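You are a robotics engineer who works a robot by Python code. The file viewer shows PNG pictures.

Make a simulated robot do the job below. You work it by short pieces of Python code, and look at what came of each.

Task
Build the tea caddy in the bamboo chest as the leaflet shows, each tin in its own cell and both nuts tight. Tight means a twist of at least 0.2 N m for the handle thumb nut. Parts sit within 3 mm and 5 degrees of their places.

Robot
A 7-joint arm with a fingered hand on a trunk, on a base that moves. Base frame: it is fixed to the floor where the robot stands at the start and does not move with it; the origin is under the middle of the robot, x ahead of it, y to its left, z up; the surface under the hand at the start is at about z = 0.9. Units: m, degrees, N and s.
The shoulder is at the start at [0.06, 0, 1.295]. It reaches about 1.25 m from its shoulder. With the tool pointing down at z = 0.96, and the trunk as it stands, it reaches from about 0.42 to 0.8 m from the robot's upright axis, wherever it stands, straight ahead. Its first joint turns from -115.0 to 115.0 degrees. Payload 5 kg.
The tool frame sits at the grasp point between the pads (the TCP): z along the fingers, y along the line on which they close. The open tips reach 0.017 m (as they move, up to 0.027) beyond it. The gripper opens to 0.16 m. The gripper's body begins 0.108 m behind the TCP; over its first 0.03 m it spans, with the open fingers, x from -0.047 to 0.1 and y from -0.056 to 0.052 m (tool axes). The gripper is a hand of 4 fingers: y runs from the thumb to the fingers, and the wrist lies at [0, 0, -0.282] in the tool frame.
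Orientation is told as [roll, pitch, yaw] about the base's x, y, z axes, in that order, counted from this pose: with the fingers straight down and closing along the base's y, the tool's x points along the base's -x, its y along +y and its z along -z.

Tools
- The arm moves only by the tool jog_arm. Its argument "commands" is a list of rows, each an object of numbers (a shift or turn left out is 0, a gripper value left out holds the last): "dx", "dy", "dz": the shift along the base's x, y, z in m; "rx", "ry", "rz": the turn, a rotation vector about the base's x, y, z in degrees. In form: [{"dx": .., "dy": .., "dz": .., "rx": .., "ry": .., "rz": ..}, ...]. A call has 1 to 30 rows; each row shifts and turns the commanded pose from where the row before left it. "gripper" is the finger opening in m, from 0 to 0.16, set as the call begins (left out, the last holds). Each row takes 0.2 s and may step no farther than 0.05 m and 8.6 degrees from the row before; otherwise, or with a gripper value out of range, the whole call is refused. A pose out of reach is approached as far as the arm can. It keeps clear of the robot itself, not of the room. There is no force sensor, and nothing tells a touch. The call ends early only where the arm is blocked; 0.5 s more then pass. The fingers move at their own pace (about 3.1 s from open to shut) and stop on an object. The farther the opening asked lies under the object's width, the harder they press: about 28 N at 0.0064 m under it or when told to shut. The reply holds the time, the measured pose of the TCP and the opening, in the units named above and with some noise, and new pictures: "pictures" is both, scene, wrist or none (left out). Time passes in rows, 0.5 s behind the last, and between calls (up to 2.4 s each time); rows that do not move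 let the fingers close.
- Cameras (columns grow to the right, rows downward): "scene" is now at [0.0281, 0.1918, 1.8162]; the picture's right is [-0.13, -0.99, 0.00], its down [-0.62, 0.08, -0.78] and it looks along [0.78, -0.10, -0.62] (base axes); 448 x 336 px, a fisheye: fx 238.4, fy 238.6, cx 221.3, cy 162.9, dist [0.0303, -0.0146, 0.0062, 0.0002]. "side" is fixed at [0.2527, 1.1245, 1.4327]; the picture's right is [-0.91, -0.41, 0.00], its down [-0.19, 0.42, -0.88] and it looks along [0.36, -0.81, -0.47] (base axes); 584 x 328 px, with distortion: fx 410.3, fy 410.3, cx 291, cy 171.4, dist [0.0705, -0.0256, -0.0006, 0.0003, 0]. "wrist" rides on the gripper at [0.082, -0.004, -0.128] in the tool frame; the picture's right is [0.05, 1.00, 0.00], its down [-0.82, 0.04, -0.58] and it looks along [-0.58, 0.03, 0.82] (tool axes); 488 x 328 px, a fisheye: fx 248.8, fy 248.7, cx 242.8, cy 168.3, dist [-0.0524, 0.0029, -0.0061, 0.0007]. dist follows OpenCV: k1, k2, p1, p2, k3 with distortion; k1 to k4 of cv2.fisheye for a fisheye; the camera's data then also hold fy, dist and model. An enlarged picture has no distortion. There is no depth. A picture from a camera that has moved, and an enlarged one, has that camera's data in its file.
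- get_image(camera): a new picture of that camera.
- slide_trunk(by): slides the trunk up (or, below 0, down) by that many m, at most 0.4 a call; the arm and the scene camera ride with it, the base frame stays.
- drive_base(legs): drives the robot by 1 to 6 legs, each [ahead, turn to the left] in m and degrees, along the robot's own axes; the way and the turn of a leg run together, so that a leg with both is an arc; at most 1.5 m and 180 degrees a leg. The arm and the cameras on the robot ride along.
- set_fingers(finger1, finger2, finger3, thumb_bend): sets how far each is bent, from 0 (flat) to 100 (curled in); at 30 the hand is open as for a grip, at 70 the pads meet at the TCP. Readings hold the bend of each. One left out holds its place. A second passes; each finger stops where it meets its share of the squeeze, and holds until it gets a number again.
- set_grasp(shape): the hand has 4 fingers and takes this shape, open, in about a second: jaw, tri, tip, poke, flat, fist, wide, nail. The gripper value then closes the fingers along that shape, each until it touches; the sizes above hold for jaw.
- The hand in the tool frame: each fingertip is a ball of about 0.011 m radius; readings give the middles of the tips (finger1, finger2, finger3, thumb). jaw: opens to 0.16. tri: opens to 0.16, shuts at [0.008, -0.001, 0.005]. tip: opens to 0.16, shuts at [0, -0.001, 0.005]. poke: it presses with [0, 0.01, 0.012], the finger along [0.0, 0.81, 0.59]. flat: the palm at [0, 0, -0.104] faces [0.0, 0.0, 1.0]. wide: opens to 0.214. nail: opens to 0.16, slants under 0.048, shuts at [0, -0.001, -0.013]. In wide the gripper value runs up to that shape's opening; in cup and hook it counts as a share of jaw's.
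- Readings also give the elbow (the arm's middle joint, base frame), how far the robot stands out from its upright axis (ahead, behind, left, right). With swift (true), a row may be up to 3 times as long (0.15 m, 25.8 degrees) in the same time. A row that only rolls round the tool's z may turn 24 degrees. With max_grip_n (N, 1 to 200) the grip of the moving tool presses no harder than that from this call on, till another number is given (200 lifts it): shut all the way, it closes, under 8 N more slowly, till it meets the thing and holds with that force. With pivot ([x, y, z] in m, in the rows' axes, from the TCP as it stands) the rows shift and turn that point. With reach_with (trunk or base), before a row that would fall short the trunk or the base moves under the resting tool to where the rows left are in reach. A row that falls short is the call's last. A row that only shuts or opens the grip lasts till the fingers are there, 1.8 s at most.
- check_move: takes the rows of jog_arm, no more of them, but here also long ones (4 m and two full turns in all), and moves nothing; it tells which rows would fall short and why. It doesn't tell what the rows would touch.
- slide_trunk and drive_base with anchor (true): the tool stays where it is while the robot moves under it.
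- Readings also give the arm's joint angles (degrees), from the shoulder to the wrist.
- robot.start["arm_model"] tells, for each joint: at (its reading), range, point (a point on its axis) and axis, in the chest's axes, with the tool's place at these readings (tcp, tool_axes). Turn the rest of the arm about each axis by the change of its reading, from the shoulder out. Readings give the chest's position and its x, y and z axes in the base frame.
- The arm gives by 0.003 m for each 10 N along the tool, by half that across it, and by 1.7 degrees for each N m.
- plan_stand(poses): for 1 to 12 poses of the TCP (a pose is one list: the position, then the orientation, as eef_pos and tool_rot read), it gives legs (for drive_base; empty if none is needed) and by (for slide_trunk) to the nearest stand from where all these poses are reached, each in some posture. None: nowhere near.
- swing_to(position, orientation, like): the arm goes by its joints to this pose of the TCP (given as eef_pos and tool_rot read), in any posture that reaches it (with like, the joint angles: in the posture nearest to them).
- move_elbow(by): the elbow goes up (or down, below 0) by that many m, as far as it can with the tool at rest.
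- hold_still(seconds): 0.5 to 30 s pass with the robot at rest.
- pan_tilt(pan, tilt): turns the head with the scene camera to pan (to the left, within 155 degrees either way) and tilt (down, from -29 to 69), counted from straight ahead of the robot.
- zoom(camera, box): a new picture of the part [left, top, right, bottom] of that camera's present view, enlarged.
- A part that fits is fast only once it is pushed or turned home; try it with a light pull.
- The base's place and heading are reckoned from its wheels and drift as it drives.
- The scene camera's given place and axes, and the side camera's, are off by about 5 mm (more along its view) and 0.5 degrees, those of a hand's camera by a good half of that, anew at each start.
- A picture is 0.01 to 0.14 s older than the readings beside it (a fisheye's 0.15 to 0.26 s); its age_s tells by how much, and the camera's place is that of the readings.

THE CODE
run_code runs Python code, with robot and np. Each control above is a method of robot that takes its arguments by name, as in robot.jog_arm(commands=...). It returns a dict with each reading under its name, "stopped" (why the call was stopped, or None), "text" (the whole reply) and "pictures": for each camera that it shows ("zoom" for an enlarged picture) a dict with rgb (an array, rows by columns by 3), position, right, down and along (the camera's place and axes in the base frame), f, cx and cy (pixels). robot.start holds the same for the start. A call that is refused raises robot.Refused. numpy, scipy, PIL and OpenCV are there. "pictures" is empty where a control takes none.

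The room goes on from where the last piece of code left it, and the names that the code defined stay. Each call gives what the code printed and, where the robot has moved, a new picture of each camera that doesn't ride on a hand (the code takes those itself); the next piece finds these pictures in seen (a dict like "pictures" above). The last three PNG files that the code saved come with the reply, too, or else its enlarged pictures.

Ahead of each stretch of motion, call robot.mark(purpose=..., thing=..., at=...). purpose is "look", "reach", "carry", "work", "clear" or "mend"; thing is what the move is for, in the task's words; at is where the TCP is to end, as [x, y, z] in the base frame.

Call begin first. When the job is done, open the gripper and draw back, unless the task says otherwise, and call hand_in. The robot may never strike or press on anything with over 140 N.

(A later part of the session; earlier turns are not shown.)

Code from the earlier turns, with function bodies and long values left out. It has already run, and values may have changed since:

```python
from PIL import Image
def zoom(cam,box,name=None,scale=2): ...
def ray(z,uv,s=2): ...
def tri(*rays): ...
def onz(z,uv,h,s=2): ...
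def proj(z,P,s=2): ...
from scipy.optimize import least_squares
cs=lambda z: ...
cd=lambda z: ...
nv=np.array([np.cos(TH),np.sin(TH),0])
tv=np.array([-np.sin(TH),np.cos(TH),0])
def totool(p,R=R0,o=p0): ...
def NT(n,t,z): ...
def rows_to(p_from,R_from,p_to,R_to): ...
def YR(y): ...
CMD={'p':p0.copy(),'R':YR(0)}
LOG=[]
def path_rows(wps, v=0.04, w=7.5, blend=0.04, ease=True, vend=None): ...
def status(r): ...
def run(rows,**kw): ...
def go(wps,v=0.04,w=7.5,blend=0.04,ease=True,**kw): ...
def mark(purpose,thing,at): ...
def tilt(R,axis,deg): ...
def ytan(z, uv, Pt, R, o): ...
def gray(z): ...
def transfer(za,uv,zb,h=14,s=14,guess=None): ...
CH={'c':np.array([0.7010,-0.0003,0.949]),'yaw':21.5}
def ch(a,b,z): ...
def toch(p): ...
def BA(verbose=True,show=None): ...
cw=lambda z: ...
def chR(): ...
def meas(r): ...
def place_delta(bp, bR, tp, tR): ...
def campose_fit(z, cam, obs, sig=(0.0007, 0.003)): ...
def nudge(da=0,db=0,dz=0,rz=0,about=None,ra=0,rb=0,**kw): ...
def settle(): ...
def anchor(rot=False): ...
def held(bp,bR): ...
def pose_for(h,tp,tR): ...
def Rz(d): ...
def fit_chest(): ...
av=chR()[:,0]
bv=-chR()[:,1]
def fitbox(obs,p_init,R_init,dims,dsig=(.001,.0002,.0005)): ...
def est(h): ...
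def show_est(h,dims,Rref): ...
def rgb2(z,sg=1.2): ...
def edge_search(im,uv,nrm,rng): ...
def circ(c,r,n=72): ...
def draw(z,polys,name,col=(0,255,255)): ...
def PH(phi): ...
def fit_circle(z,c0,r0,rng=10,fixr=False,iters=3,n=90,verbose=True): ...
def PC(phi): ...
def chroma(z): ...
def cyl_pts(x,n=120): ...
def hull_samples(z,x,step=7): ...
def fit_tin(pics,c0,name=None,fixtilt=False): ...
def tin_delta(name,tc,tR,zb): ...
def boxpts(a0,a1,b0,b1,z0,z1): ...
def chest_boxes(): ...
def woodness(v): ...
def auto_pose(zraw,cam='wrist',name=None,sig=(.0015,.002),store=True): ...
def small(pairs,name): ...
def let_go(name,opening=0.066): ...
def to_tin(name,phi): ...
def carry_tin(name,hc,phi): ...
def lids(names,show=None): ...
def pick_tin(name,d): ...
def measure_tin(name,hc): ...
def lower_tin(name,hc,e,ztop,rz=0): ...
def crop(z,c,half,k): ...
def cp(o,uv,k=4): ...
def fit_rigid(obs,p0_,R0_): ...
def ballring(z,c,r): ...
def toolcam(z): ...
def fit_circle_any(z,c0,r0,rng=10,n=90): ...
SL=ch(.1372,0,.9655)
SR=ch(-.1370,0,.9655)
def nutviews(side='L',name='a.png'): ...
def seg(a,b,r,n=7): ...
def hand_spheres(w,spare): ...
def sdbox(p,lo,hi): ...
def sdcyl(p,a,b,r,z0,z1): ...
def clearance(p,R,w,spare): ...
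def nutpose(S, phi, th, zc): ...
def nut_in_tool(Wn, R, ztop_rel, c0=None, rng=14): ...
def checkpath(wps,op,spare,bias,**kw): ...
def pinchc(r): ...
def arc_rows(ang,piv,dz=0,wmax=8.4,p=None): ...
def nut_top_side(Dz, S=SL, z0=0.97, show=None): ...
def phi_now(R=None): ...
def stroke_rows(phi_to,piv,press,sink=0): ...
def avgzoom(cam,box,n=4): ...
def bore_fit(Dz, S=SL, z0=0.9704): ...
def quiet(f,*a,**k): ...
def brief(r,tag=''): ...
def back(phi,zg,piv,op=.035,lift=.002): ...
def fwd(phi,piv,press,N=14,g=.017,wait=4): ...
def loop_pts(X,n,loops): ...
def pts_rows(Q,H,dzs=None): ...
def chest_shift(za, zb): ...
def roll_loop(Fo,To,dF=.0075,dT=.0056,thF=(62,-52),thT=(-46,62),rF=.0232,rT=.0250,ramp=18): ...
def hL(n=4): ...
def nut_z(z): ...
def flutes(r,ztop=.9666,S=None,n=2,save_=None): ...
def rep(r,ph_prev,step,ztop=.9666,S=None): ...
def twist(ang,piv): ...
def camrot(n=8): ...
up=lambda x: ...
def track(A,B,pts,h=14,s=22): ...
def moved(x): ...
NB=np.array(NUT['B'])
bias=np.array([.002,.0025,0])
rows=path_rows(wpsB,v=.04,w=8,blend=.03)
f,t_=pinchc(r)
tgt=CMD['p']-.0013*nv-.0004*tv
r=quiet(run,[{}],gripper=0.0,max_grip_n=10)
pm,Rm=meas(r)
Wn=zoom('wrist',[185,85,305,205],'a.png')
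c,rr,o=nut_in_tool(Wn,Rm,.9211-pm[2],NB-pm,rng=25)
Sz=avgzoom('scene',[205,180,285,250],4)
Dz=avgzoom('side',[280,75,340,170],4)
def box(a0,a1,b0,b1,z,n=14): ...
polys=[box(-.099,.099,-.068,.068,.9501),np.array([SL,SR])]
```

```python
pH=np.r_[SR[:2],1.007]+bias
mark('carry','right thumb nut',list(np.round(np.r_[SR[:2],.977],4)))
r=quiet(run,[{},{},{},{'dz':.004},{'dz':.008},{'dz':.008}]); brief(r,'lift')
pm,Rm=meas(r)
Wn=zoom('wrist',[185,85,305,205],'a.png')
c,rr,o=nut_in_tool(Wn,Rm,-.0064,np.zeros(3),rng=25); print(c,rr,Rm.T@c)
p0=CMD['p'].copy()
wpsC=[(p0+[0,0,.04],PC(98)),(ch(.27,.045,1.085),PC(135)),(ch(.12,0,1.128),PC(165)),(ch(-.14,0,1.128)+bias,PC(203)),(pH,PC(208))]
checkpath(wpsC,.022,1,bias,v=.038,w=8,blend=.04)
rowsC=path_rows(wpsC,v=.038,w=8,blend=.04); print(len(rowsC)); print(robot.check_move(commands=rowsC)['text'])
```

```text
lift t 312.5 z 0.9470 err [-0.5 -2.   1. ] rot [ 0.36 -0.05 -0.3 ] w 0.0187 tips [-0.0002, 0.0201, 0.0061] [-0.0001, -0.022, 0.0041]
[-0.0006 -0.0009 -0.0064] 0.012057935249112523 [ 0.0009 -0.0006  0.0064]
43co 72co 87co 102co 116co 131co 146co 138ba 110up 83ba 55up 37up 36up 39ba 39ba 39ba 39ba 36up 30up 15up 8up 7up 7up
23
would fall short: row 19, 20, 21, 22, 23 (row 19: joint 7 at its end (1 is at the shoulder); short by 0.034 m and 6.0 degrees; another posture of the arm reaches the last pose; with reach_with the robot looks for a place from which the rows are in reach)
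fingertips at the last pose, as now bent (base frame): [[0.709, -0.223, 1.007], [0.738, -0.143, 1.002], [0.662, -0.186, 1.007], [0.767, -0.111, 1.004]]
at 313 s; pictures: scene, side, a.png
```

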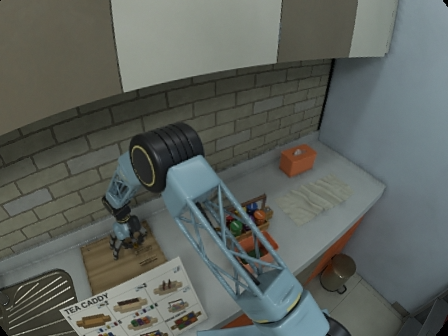

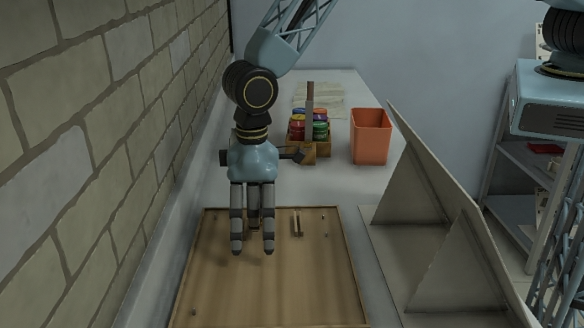

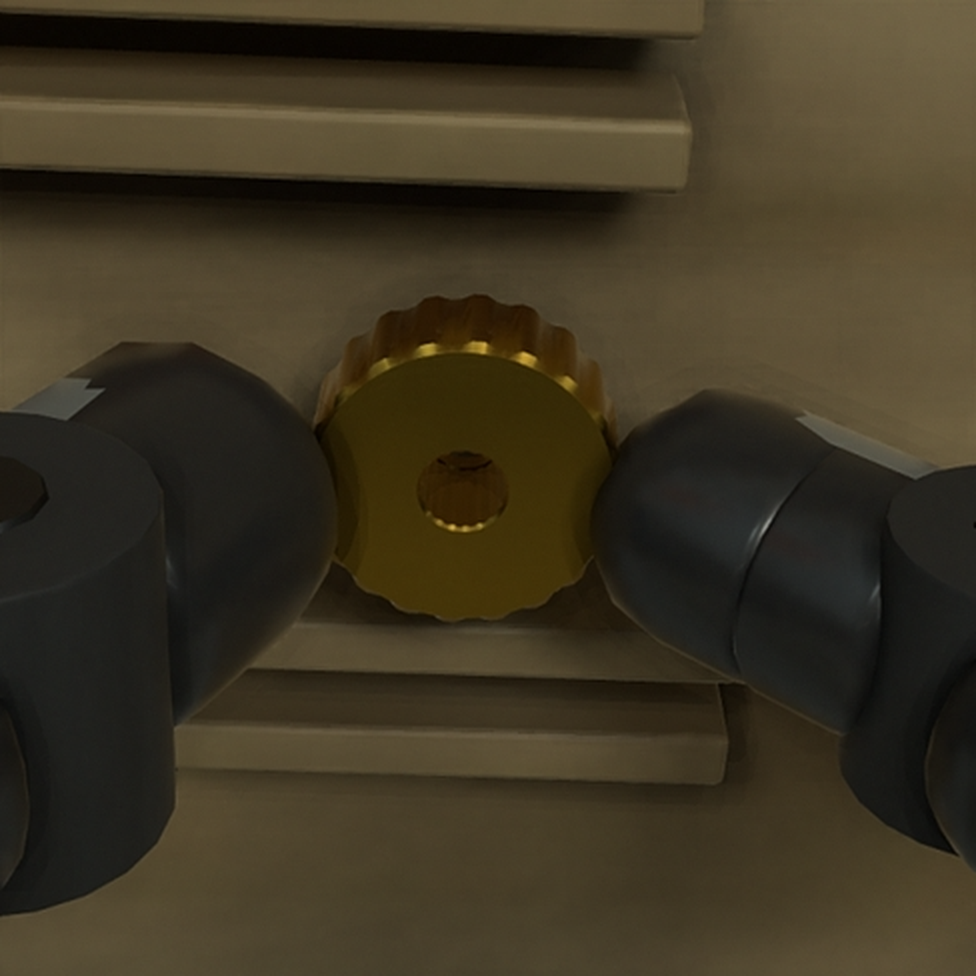

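```python
def chk(wps):
    rows=[];pp,Rp=CMD['p'],CMD['R']
    for p,R in wps:
        rows.append({k:float(v) for k,v in rows_to(pp,Rp,p,R).items()}); pp,Rp=p,R
    return robot.check_move(commands=rows)['text'].split('\nfingertips')[0]
def carry(phi): return [(p0+[0,0,.04],PC(98)),(ch(.27,.045,1.085),PC(130)),(ch(.12,0,1.128),PC(155)),(ch(-.14,0,1.128)+bias,PC(phi-6)),(pH,PC(phi))]
for phi in(190,196,200,204):
    print(phi,chk(carry(phi)+[(np.r_[SR[:2],.977]+bias,PC(phi))]))
def npb(phi,th,zc): p,R=nutpose(SR,phi,th,zc); return p+bias,R
for top in(205,210,215,220):
    print('tilted',top,chk(carry(192)+[npb(192,0,.972),npb(162,0,.972),npb(175,14,.97),npb(186,22,.967),npb(top,22,.965),npb(158,22,.965)]))
```

```text
190 every row is in reach
196 would fall short: row 5, 6 (row 5: joint 7 at its end (1 is at the shoulder); short by 0.094 m and 5.0 degrees; another posture of the arm reaches the last pose; with reach_with the robot looks for a place from which the rows are in reach)
200 would fall short: row 4, 5, 6 (row 4: joint 7 at its end (1 is at the shoulder); short by 0.011 m and 2.0 degrees; another posture of the arm reaches the last pose; with reach_with the robot looks for a place from which the rows are in reach)
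204 would fall short: row 4, 5, 6 (row 4: joint 7 at its end (1 is at the shoulder); short by 0.024 m and 4.0 degrees; another posture of the arm reaches the last pose; with reach_with the robot looks for a place from which the rows are in reach)
tilted 205 would fall short: row 5, 6, 9, 10, 11 (row 5: joint 7 at its end (1 is at the shoulder); short by 0.004 m and 0.0 degrees; another posture of the arm reaches the last pose; with reach_with the robot looks for a place from which the rows are in reach)
tilted 210 would fall short: row 5, 6, 9, 10, 11 (row 5: joint 7 at its end (1 is at the shoulder); short by 0.004 m and 0.0 degrees; another posture of the arm reaches the last pose; with reach_with the robot looks for a place from which the rows are in reach)
tilted 215 would fall short: row 5, 6, 9, 10, 11 (row 5: joint 7 at its end (1 is at the shoulder); short by 0.004 m and 0.0 degrees; another posture of the arm reaches the last pose; with reach_with the robot looks for a place from which the rows are in reach)
tilted 220 would fall short: row 5, 6, 9, 10, 11 (row 5: joint 7 at its end (1 is at the shoulder); short by 0.004 m and 0.0 degrees; another posture of the arm reaches the last pose; with reach_with the robot looks for a place from which the rows are in reach)
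at 313 s; pictures: scene, side
```

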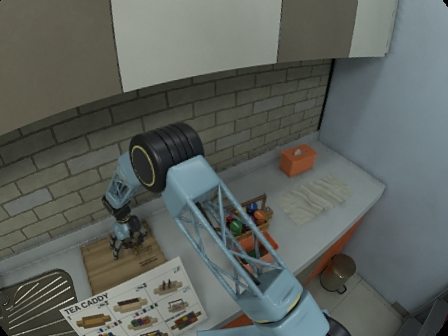

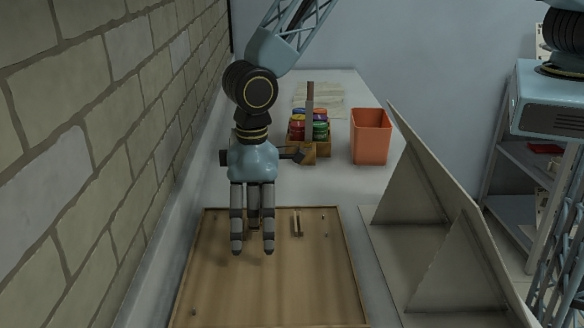

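```python
wpsC=[(p0+[0,0,.04],PC(84)),(ch(.28,.045,1.085),PC(20)),(ch(.12,0,1.128),PC(-35)),(ch(-.142,0,1.128)+bias,PC(-118)),(np.r_[SR[:2],1.07]+bias-.003*av,PC(-143)),(pH,PC(-152))]
checkpath(wpsC,.022,1,bias,v=.036,w=8.5,blend=.04)
rowsC=path_rows(wpsC,v=.036,w=8.5,blend=.04); print(len(rowsC))
print(chk(wpsC+[npb(208,0,.972),npb(164,0,.972),npb(175,14,.97),npb(186,22,.967),npb(215,22,.965),npb(155,22,.965)]))
print(np.round([[np.linalg.norm([q.get(k,0) for k in('dx','dy','dz')])*1000,q.get('rz',0)] for q in rowsC],1).tolist())
```

```text
40co 66co 80co 92co 105co 118co 131co 144co 150ba 133ba 117ba 99ba 82ba 60up 41up 32up 36up 36up 36ba 35ba 35ba 35ba 35ba 35up 35ba 31up 23up 11up 8ba 5up 6up 7up
32
every row is in reach
[[15.6, -4.1], [27.3, -8.3], [30.8, -8.3], [31.8, -8.3], [31.8, -8.3], [31.8, -8.3], [31.8, -8.3], [31.8, -8.3], [31.7, -8.3], [28.8, -8.3], [25.8, -8.3], [25.8, -8.3], [25.8, -8.3], [25.8, -8.3], [25.8, -8.3], [25.5, -8.3], [25.5, -8.3], [25.8, -8.3], [26.0, -8.3], [26.0, -8.3], [26.0, -8.3], [26.0, -8.3], [26.0, -8.3], [26.0, -8.3], [26.0, -8.3], [21.9, -8.3], [14.5, -8.3], [18.2, -8.3], [19.2, -8.3], [31.9, -5.7], [24.5, -3.5], [10.5, -1.5]]
at 313 s; pictures: scene, side
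```

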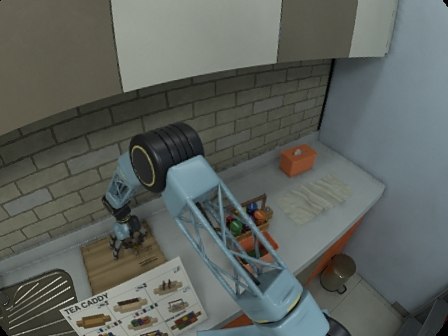

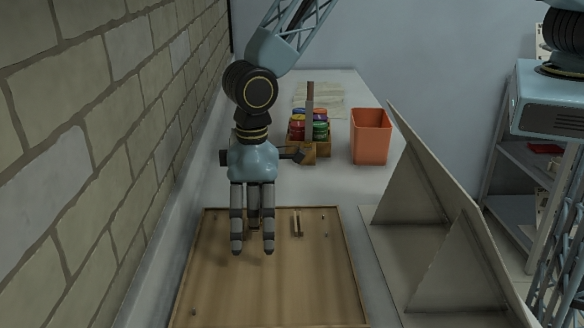

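```python
wA=[(p0+[0,0,.04],PC(84)),(ch(.28,.045,1.085),PC(20)),(ch(.12,0,1.128),PC(-35)),(ch(-.12,0,1.128)+bias,PC(-120)),(ch(-.16,0,1.10)+bias,PC(-141))]
checkpath(wA,.022,1,bias,v=.036,w=8.5,blend=.04)
rowsA=path_rows(wA,v=.036,w=8.5,blend=.04); print(len(rowsA))
assert len(rowsA)<=30
r=quiet(run,rowsA); brief(r,'carry')
wB=[(ch(-.152,0,1.045)+bias,PC(-153)),(pH,PC(-155))]
checkpath(wB,.022,1,bias,v=.022,w=6,blend=.02)
r=go(wB,v=.022,w=6,blend=.02); r=settle()
pm,Rm=meas(r)
Wn=zoom('wrist',[165,55,325,215],'a.png')
Sz=zoom('scene',[235,170,305,240],'b.png')
```

```text
40co 66co 80co 92co 105co 118co 131co 143co 151ba 133ba 117ba 100ba 82ba 61up 42up 32up 36ba 35up 36ba 35ba 35ba 35ba 35ba 35ba 35up 35ba 28up 26up 30up 34up
30
carry t 319.0 z 1.1015 err [ 0.3 -2.6  1.5] rot [-0.14 -0.04 -0.18] w 0.0184 tips [-0.0002, 0.0201, 0.0061] [-0.0001, -0.022, 0.0041]
29ba 21up 17ba 14up 10up 8up
t 320.7 stopped None ntz [ 0.6204 -0.4438  1.0066] err mm [-0.6542 -2.0287 -0.4   ] rot err [ 0.0723 -0.0691 -0.1794] w 0.0188 bend [22.0, 65.0, 22.0, 65.0]
  joints [-19.1, 53.6, -43.3, 96.6, 46.5, 49.5, 89.2] elbow ntz [ 0.4673 -0.1093  1.5685]
t 321.2 stopped None ntz [ 0.6208 -0.4438  1.0068] err mm [-0.3542 -1.9287 -0.2   ] rot err [-0.069  -0.0723 -0.0794] w 0.0188 bend [21.0, 65.0, 22.0, 65.0]
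  joints [-19.1, 53.5, -43.3, 96.6, 46.5, 49.5, 89.1] elbow ntz [ 0.4673 -0.1093  1.5685]
at 321 s; pictures: scene, side, a.png, b.png
```

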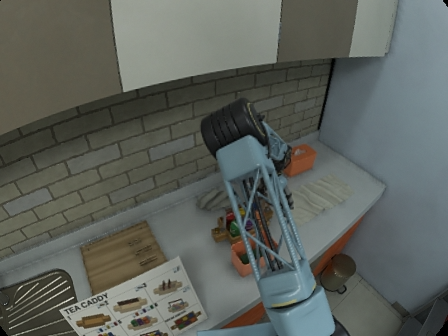

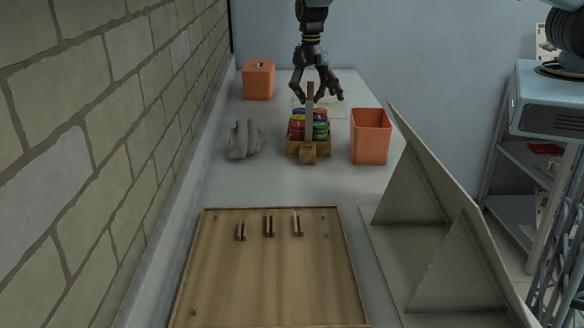

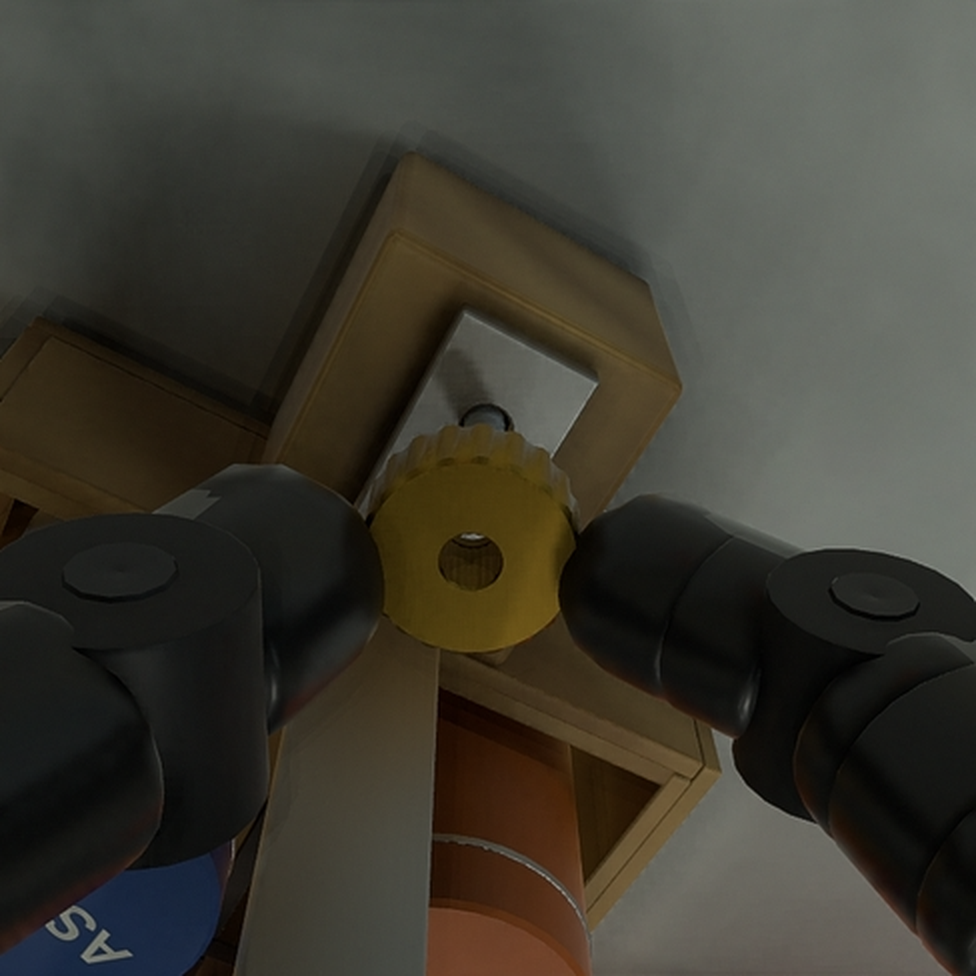

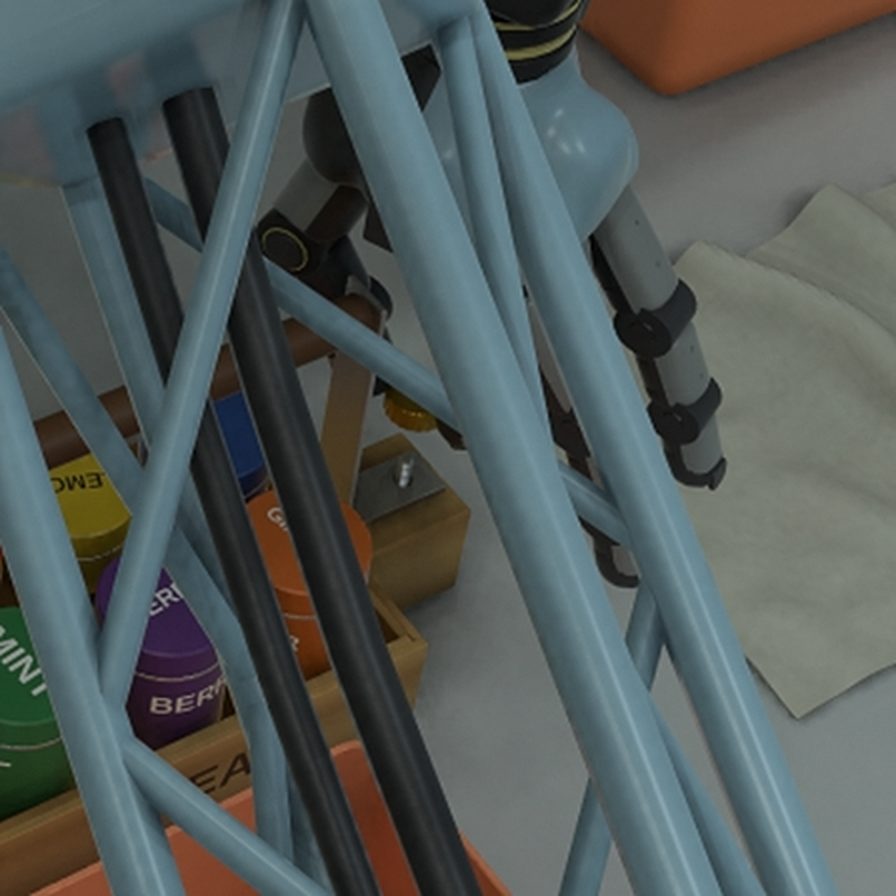

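```python
Wz=avgzoom('wrist',[215,90,285,160],3); Image.fromarray(np.clip(Wz['rgb']*1.5,0,255).astype(np.uint8)).resize((976,976),Image.LANCZOS).save('a.png')
c,rr,o=nut_in_tool(Wz,Rm,-.0064,np.zeros(3),rng=40); print('nut',c,rr,Rm.T@c)
cn,rr,on=nut_in_tool(Wn,Rm,-.0064,np.zeros(3),rng=20); print('nut',cn,rr,Rm.T@cn)
for nm,uv,z_ in(('foot1',(465,314),.9537),('foot2',(597,385),.9537),('ear1',(393,231),.9497),('ear2',(683,388),.9497),('hole',(486,428),.9537),('corner',(721,769),.9501),('corner2',(38,318),.9501)):
    X=pm+onz(on,np.array(uv,float),z_-pm[2]); print(nm,np.round(toch(X),4))
print('nut in chest',toch(pm+cn))
Sz=avgzoom('scene',[250,190,285,220],5); 
a=crop(Sz,proj(cs(Sz),np.r_[SR[:2],.978])[0],90,10); Image.fromarray(np.clip(a*1.5,0,255).astype(np.uint8)).save('b.png')
```

```text
nut [ 0.0018 -0.0012 -0.0064] 0.012313216685811213 [ 0.0021 -0.0004  0.0064]
nut [ 0.0016 -0.001  -0.0064] 0.012005681970858337 [ 0.0019 -0.0004  0.0064]
foot1 [-0.149   0.0094  0.9537]
foot2 [-0.1488 -0.0116  0.9537]
ear1 [-0.1533  0.0225  0.9497]
ear2 [-0.1529 -0.0238  0.9497]
hole [-0.1358 -0.0009  0.9537]
corner [-0.0982 -0.0672  0.9501]
corner2 [-0.1197  0.0609  0.9501]
nut in chest [-0.1386  0.0029  1.0004]
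crop origin (2x px) 370 368 zoom 5.0
at 321 s; pictures: a.png, b.png
```

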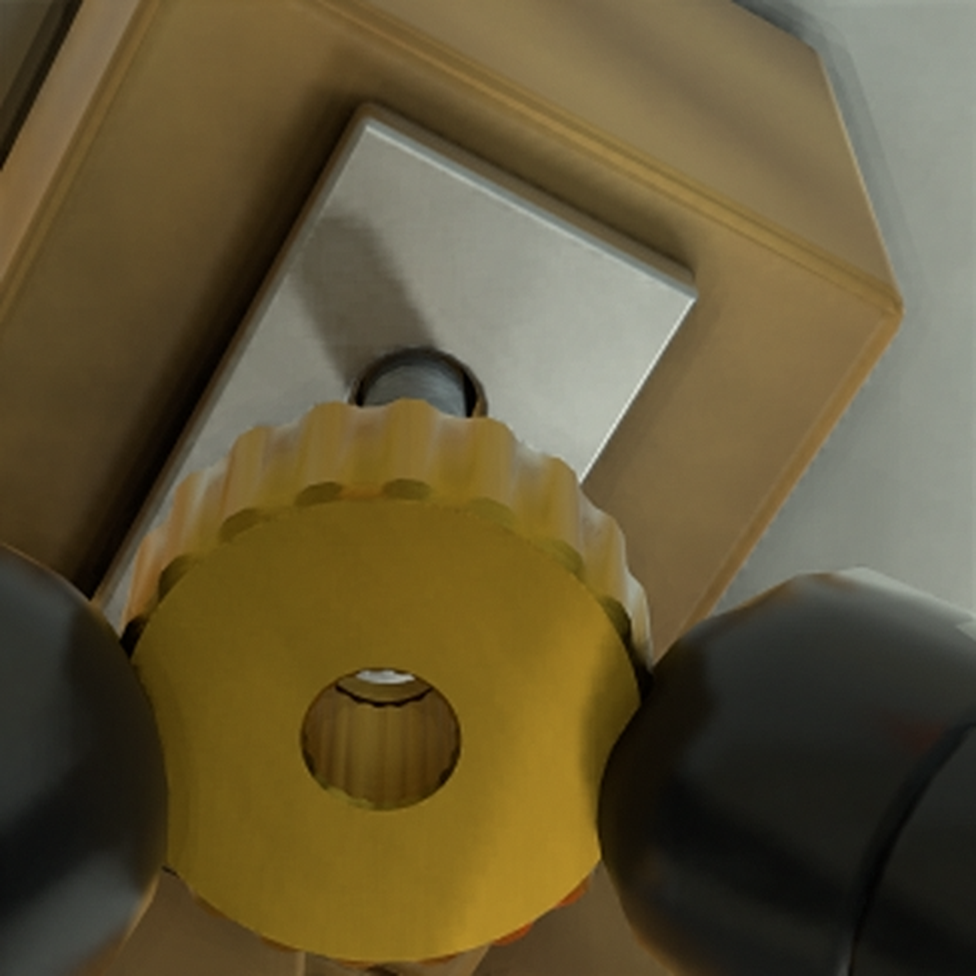

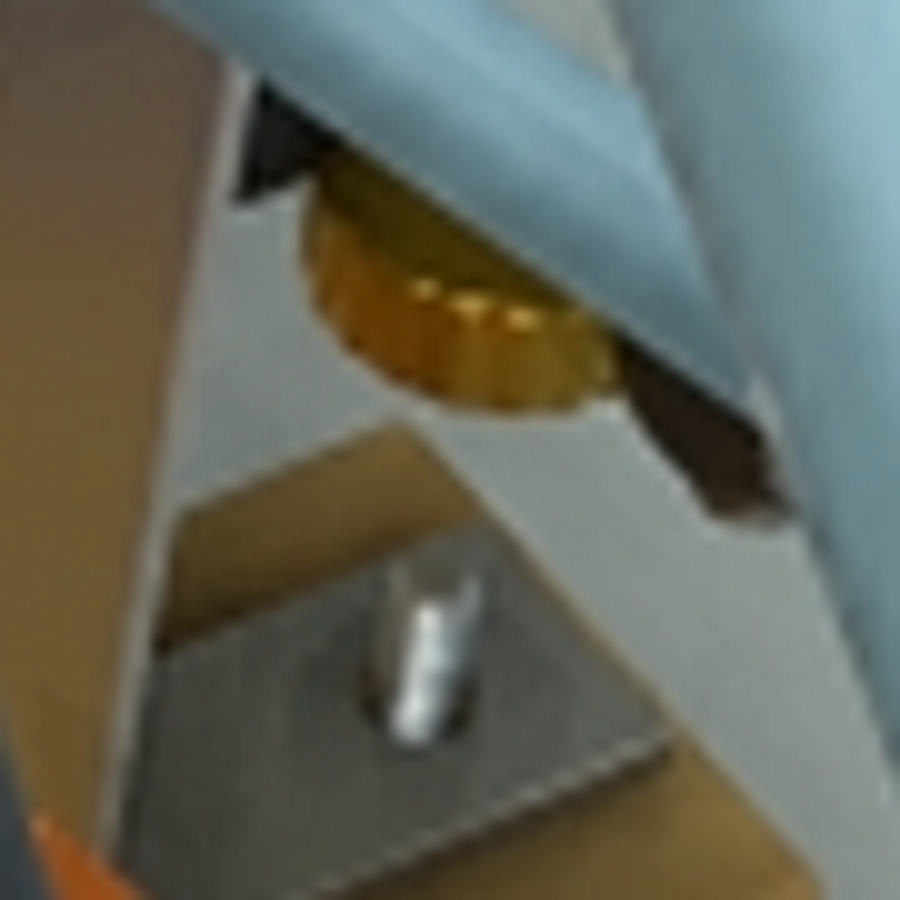

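```python
cam=cs(Sz); org=np.array([370,368.]); toc=lambda uv:(np.array(uv)-org)*5; frc=lambda q:np.array(q)/5+org
St=onz(cam,frc((436,577)),.9653); Sb=onz(cam,frc((416,708)),.9537); print('stud top',toch(St),'base',toch(Sb))
pts=[(303,235),(312,285),(345,345),(390,385),(440,405),(500,416),(560,412),(605,397)]
E=np.array([onz(cam,frc(q),1.0004-.0098) for q in pts[1:]])[:,:2]
s=least_squares(lambda x:np.linalg.norm(E-x,axis=1)-.0123,E.mean(0)+.005*bv[:2]); print('nut',toch(np.r_[s.x,0]),s.fun*1000)
# wrist: hole arc
ob=dict(o); hp=[(352,398),(362,372),(385,353),(420,346),(452,355),(476,377),(487,408)]
Hh=np.array([onz(ob,np.array(q,float),.9537-pm[2]) for q in hp])[:,:2]
s2=least_squares(lambda x:np.linalg.norm(Hh-x[:2],axis=1)-x[2],np.r_[Hh.mean(0),.0037]); print('hole',toch(pm+np.r_[s2.x[:2],0]),s2.x[2])
for nm,uv,z_ in(('foot1',(366,122),.9537),('foot2',(696,297),.9537),('ear2',(901,313),.9497),('bore',(381,738),pm[2]-.0064)):
    print(nm,np.round(toch(pm+onz(ob,np.array(uv,float),z_-pm[2])),4))
print('view dir scene',toch(np.array(cam['position'])))
```

```text
stud top [-0.1378  0.0002  0.9653] base [-0.1371 -0.001   0.9537]
nut [-0.1404  0.0033  0.    ] [-0.3311 -0.0708  0.3026  0.1354  0.0261 -0.1232 -0.2273]
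hole [-0.1357 -0.0009  1.0068] 0.003954234981120656
foot1 [-0.1493  0.0096  0.9537]
foot2 [-0.1492 -0.0116  0.9537]
ear2 [-0.1527 -0.0237  0.9497]
bore [-0.1386  0.0028  1.0004]
view dir scene [ 0.4206 -0.5511  1.8218]
at 321 s; pictures: none, as the robot has not moved
```

```python
FOOT={'f1':np.array([-.1493,.0096]),'f2':np.array([-.1492,-.0116]),'stud':np.array([-.1358,-.0007])}
tgt=CMD['p']+.0028*av-.0035*bv; tgt[2]=.9885
r=quiet(go,[(tgt,CMD['R'])],v=.008); r=settle(); pm,Rm=meas(r)
Wz=avgzoom('wrist',[215,90,285,160],3); Image.fromarray(np.clip(Wz['rgb']*1.5,0,255).astype(np.uint8)).resize((976,976),Image.LANCZOS).save('a.png')
c,rr,o=nut_in_tool(Wz,Rm,-.0064,Rm@np.array([.002,-.0004,.0064]),rng=25); print('nut',c,rr,Rm.T@c,toch(pm+c))
for k,v in FOOT.items(): print(k,proj(o,ch(v[0],v[1],.9537)-pm))
Sz=avgzoom('scene',[250,190,285,220],5); 
a=crop(Sz,proj(cs(Sz),np.r_[SR[:2],.972])[0],90,10); Image.fromarray(np.clip(a*1.5,0,255).astype(np.uint8)).save('b.png')
```

```text
t 322.7 stopped None ntz [ 0.6177 -0.4418  0.9882] err mm [ 0.3257 -2.7601 -0.3   ] rot err [-0.069  -0.0723 -0.0794] w 0.0188 bend [21.0, 65.0, 22.0, 65.0]
  joints [-18.7, 54.5, -42.2, 97.2, 47.5, 47.8, 88.4] elbow ntz [ 0.4725 -0.1104  1.5585]
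nut [ 0.0019 -0.0011 -0.0064] 0.012378978047245952 [ 0.0021 -0.0005  0.0064] [-0.137  -0.0001  0.9818]
f1 [[323.2923 185.5572]]
f2 [[688.1971 375.5694]]
stud [[379.6328 496.0683]]
crop origin (2x px) 368 380 zoom 5.0
at 323 s; pictures: scene, side, a.png, b.png
```

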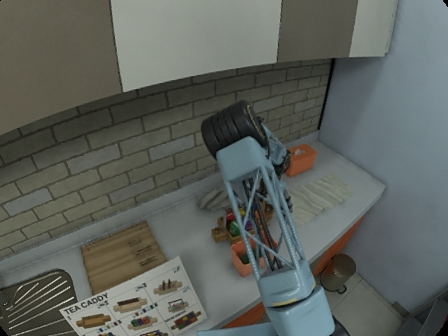

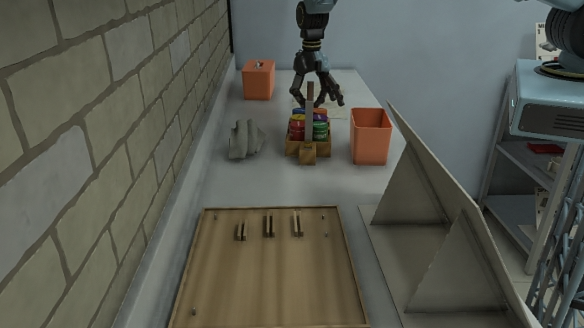

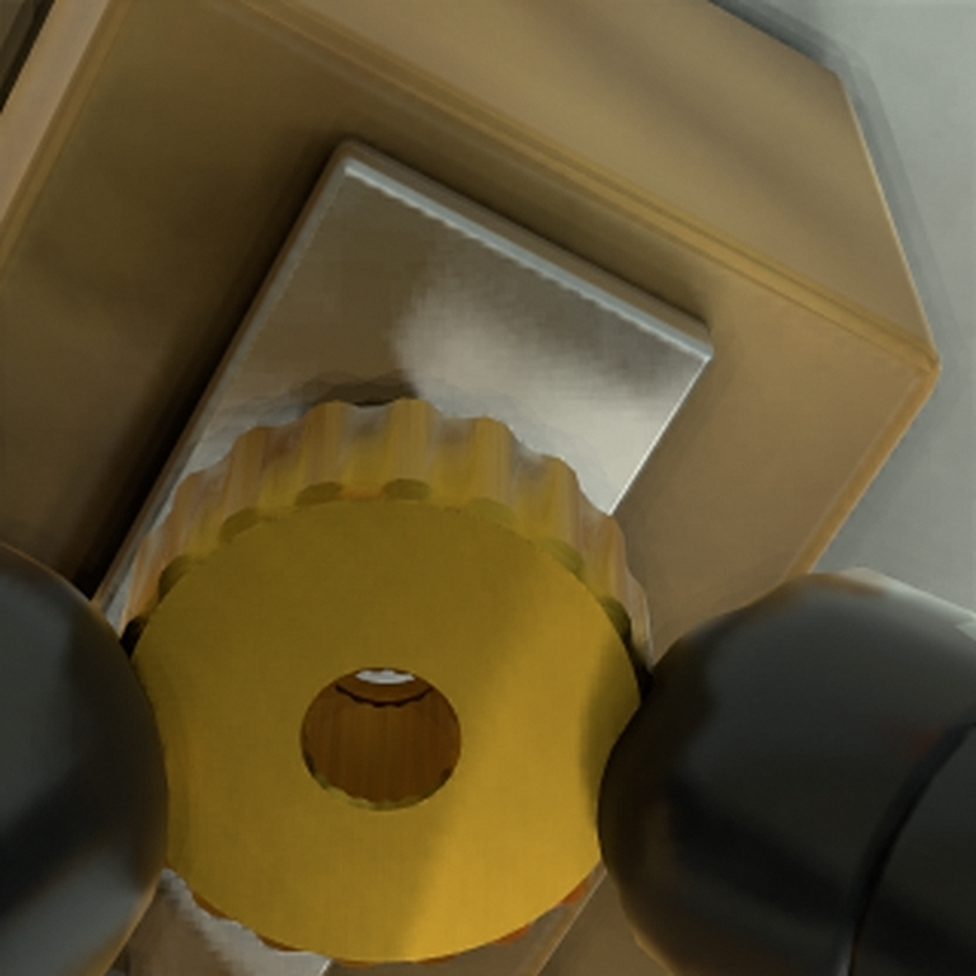

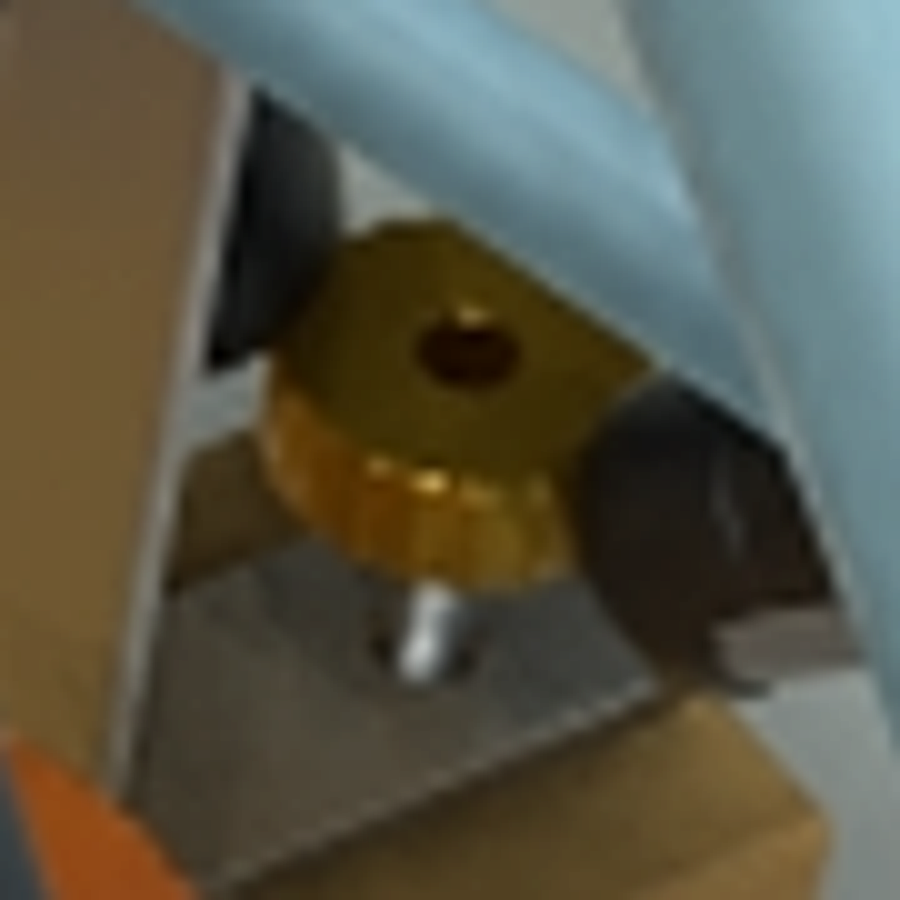

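```python
F1=toch(pm+onz(o,np.array((346,164.)),.9537-pm[2]))[:2]; F2=toch(pm+onz(o,np.array((712,355.)),.9537-pm[2]))[:2]
sh=((F1-FOOT['f1'])+(F2-FOOT['f2']))/2; bore=toch(pm+onz(o,np.array((381,738.)),-.0064))[:2]
print('shift',F1-FOOT['f1'],F2-FOOT['f2'],'nut-stud mm',(bore-(FOOT['stud']+sh))*1000)
cam=cs(Sz); org=np.array([368,380.])
Sb=onz(cam,frc((421,648)),.9537); Nb=onz(cam,frc((469,351)),pm[2]-.0064); print('scene nut-stud',(toch(Nb)-toch(Sb))[:2]*1000, 'lateral',(Nb-Sb)[:2]@np.array(cam['right'])[:2]*1000,'right in chest',np.array(cam['right'])@av,np.array(cam['right'])@bv)
```

```text
shift [-0.0015 -0.0005] [-0.0015 -0.0005] nut-stud mm [0.5163 0.8567]
scene nut-stud [-0.3376  1.3137] lateral -0.31952885541398407 right in chest -0.8825933721830321 -0.4700620611075865
at 323 s; pictures: none, as the robot has not moved
```

```python
d=-.0001*av-.0011*bv
r=quiet(run,[dict(dx=float(d[0]),dy=float(d[1]),dz=-.0015),{'dz':-.002},{'dz':-.002},{'dz':-.002},{'dz':-.0015}]); r=settle(); pm,Rm=meas(r)
Wz=avgzoom('wrist',[215,90,285,160],3); Image.fromarray(np.clip(Wz['rgb']*1.5,0,255).astype(np.uint8)).resize((976,976),Image.LANCZOS).save('a.png')
c,rr,o=nut_in_tool(Wz,Rm,-.0064,Rm@np.array([.002,-.0004,.0064]),rng=25); print('nut',c,rr,Rm.T@c,toch(pm+c))
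Sz=avgzoom('scene',[250,190,285,220],5); 
a=crop(Sz,proj(cs(Sz),np.r_[SR[:2],.972])[0],90,10); Image.fromarray(np.clip(a*1.5,0,255).astype(np.uint8)).save('b.png')
```

```text
t 324.5 stopped None ntz [ 0.6156 -0.4409  0.9815] err mm [-0.9864 -2.366   2.    ] rot err [-0.069  -0.0723 -0.0794] w 0.0189 bend [21.0, 65.0, 21.0, 65.0]
  joints [-18.3, 54.9, -41.7, 97.4, 47.9, 47.1, 87.9] elbow ntz [ 0.4765 -0.1082  1.5545]
nut [ 0.0017 -0.0009 -0.0064] 0.011760880334803563 [ 0.0018 -0.0005  0.0064] [-0.136  -0.0024  0.9751]
crop origin (2x px) 368 380 zoom 5.0
at 325 s; pictures: scene, side, a.png, b.png
```

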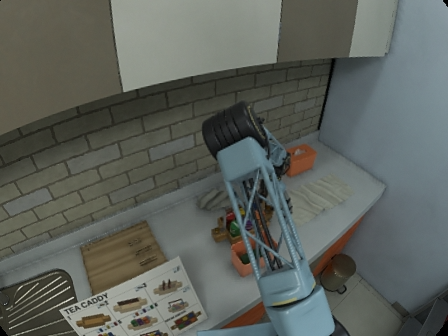

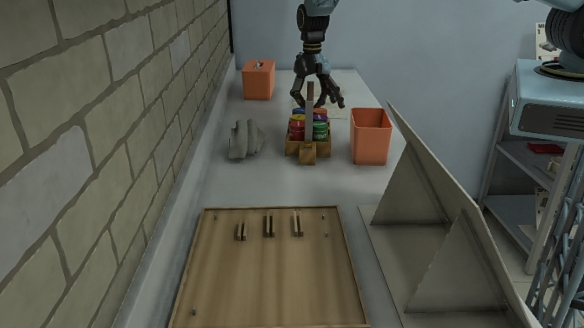

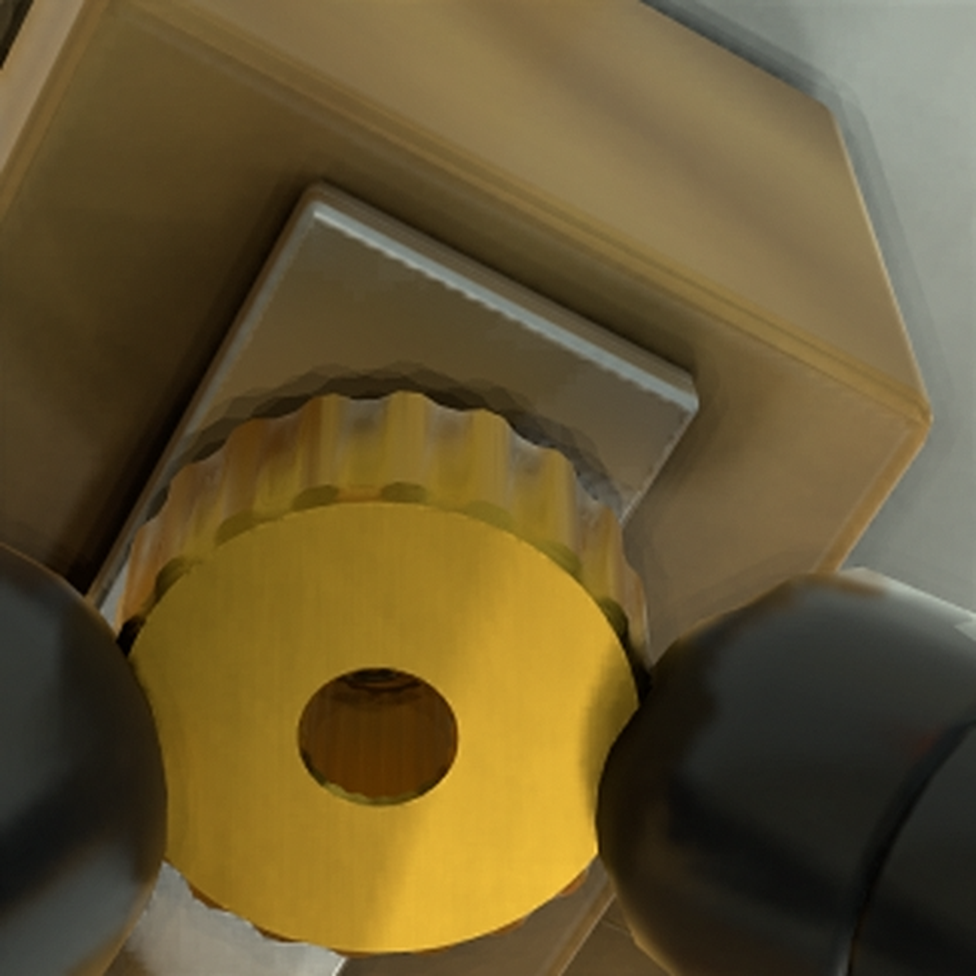

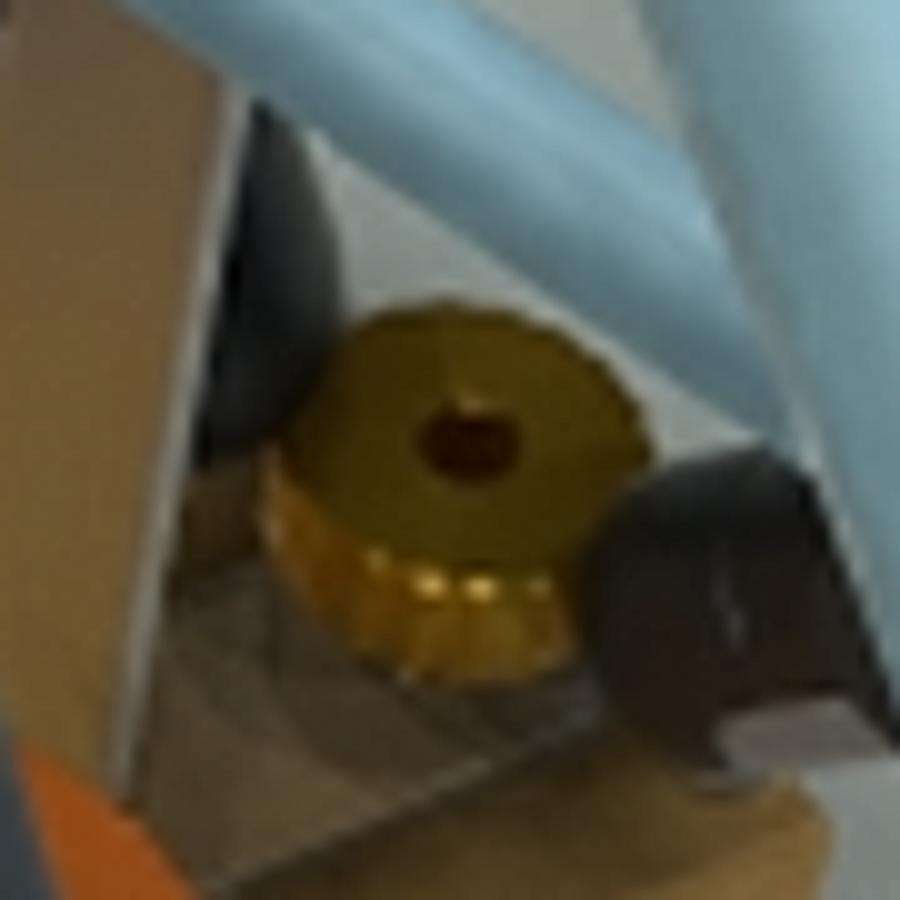

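```python
F1=toch(pm+onz(o,np.array((314,209.)),.9537-pm[2]))[:2]; F2=toch(pm+onz(o,np.array((697,411.)),.9537-pm[2]))[:2]
sh=((F1-FOOT['f1'])+(F2-FOOT['f2']))/2; bore=toch(pm+onz(o,np.array((378,737.)),-.0064))[:2]
print('shift',F1-FOOT['f1'],F2-FOOT['f2'],'foot width',np.linalg.norm(F1-F2),'nut-stud mm',(bore-(FOOT['stud']+sh))*1000)
cam=cs(Sz)
Nb=onz(cam,frc((469,445)),pm[2]-.0064); print('scene nut-stud',(toch(Nb)-toch(Sb))[:2]*1000, 'lateral',(Nb-Sb)[:2]@np.array(cam['right'])[:2]*1000)
# triangulate the bore from both cameras, tied to the stud
ow=dict(o); ow['position']=np.array(o['position'])+pm-(sh[0]*av+sh[1]*bv)-(ch(*FOOT['stud'],0)-np.r_[Sb[:2],0])
o1,d1=ray(ow,np.array((378,737.))); o2,d2=ray(cam,frc((469,445)))
A=sum(np.eye(3)-np.outer(d,d) for d in(d1,d2)); b=sum((np.eye(3)-np.outer(d,d))@q for d,q in((d1,o1),(d2,o2))); X=np.linalg.solve(A,b); print('bore',(toch(X)-toch(Sb))[:2]*1000,X[2])
print([ (np.round((np.array(l[1]['eef_pos'])-l[0]['p'])*1000,1).tolist()) for l in LOG[-6:]])
```

```text
shift [-0.0002 -0.0013] [-0.     -0.0016] foot width 0.021521816705818063 nut-stud mm [-0.1149 -0.1964]
scene nut-stud [ 0.2784 -0.86  ] lateral 0.15849600840747238
bore [ 0.0326 -0.4255] 0.974611322008797
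[[-0.7, -2.0, -0.4], [-0.4, -1.9, -0.2], [0.2, -2.9, -0.1], [0.3, -2.8, -0.3], [-0.9, -2.4, 2.1], [-1.0, -2.4, 2.0]]
at 325 s; pictures: none, as the robot has not moved
```

```python
r=quiet(run,[{'dz':-.0016},{'dz':-.0016},{'dz':-.0014}]); r=settle(); pm,Rm=meas(r)
Wz=avgzoom('wrist',[215,90,285,160],3); Image.fromarray(np.clip(Wz['rgb']*1.5,0,255).astype(np.uint8)).resize((976,976),Image.LANCZOS).save('a.png')
c,rr,o=nut_in_tool(Wz,Rm,-.0064,Rm@np.array([.002,-.0004,.0064]),rng=25); print('nut',c,rr,Rm.T@c,toch(pm+c))
Sz=avgzoom('scene',[250,190,285,220],5); 
a=crop(Sz,proj(cs(Sz),np.r_[SR[:2],.972])[0],90,10); Image.fromarray(np.clip(a*1.5,0,255).astype(np.uint8)).save('b.png')
```

```text
t 326.1 stopped None ntz [ 0.6167 -0.4422  0.9774] err mm [ 0.5136 -3.066   2.5   ] rot err [-0.069  -0.0723 -0.0794] w 0.0192 bend [25.0, 65.0, 26.0, 65.0]
  joints [-18.1, 55.2, -41.4, 97.3, 48.1, 46.9, 87.8] elbow ntz [ 0.4772 -0.1152  1.5531]
nut [ 0.0018 -0.0007 -0.0064] 0.012009019719330272 [ 0.0018 -0.0007  0.0064] [-0.137  -0.0011  0.971 ]
crop origin (2x px) 368 380 zoom 5.0
at 326 s; pictures: scene, side, a.png, b.png
```

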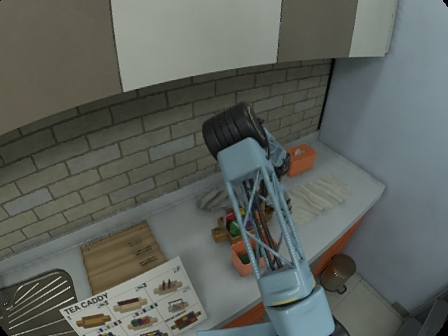

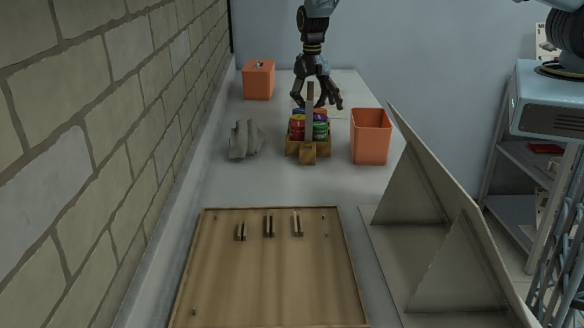

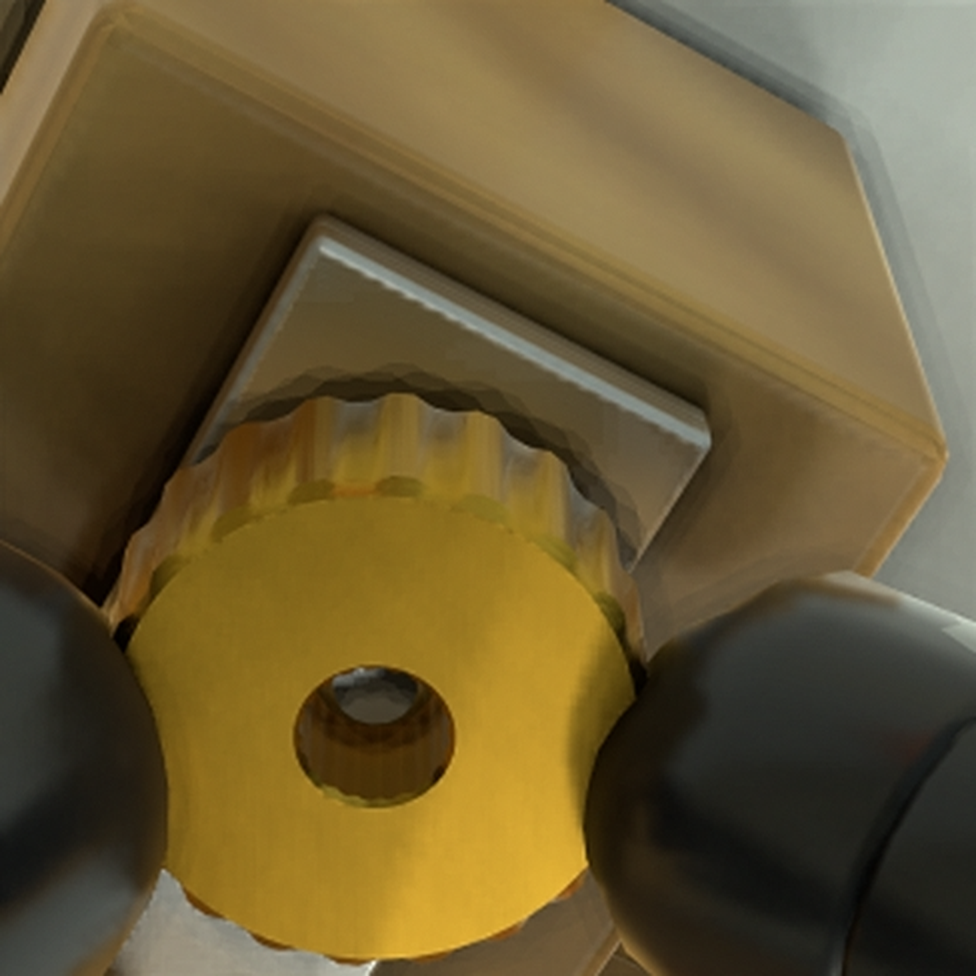

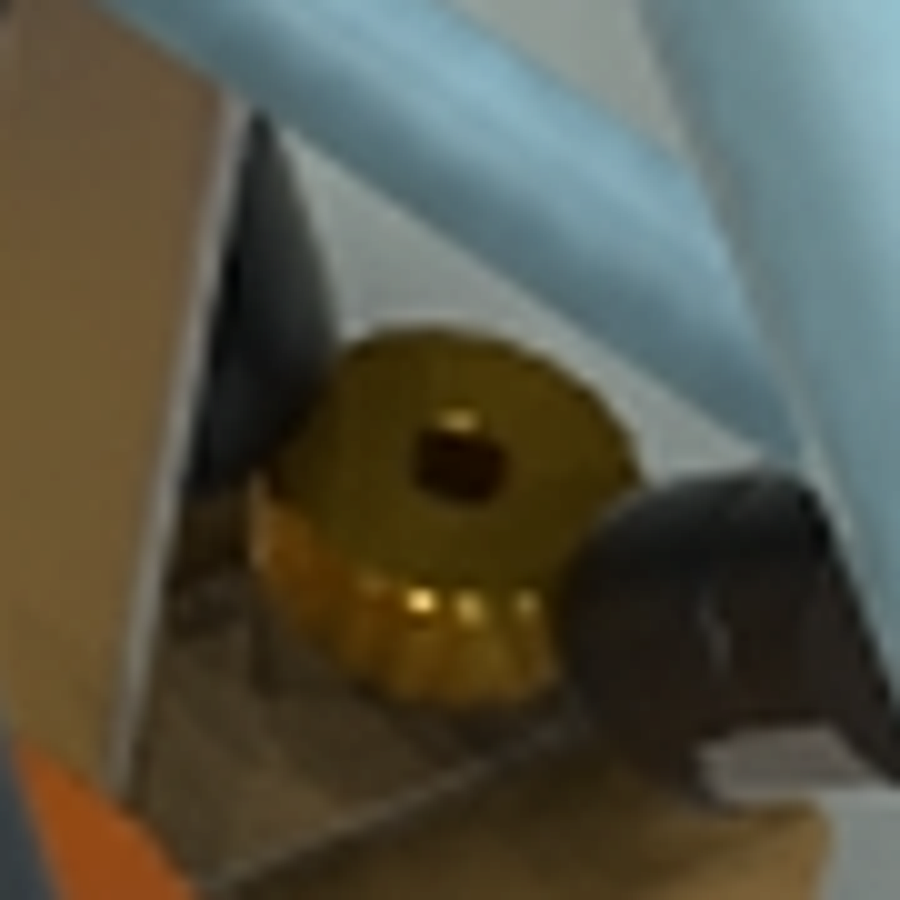

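```python
def bore3(o,pm,f1,f2,bw,cam,bs):
    F1=toch(pm+onz(o,np.array(f1,float),.9537-pm[2]))[:2]; F2=toch(pm+onz(o,np.array(f2,float),.9537-pm[2]))[:2]
    sh=((F1-FOOT['f1'])+(F2-FOOT['f2']))/2
    ow=dict(o); ow['position']=np.array(o['position'])+pm-(sh[0]*av+sh[1]*bv)-(ch(*FOOT['stud'],0)-np.r_[Sb[:2],0])
    X,e=tri(ray(ow,np.array(bw,float)),ray(cam,frc(bs))); print('shift',sh*1000,'bore-stud',(toch(X)-toch(Sb))[:2]*1000,'z',X[2],e*1000); return sh,ow
sh,ow=bore3(o,pm,(319,243),(711,448),(374,736),cs(Sz),(460,462))
for z_ in(.9695,.9705,.9715): print(z_,'scene',toc(proj(cs(Sz),np.r_[Sb[:2],z_])[0]),'wrist',proj(ow,np.r_[Sb[:2],z_])[0])
print('stud top wrist',proj(ow,np.r_[Sb[:2],.9653])[0])
```

```text
shift [-1.3514 -0.7107] bore-stud [-0.4303  0.4801] z 0.9716862745282786 [0.0738 0.0738]
0.9695 scene [453.7605 490.7446] wrist [380.6779 724.113 ]
0.9705 scene [455.7588 480.6891] wrist [380.6151 734.7028]
0.9715 scene [457.7593 470.6225] wrist [380.5516 745.4094]
stud top wrist [380.9344 680.869 ]
at 326 s; pictures: none, as the robot has not moved
```

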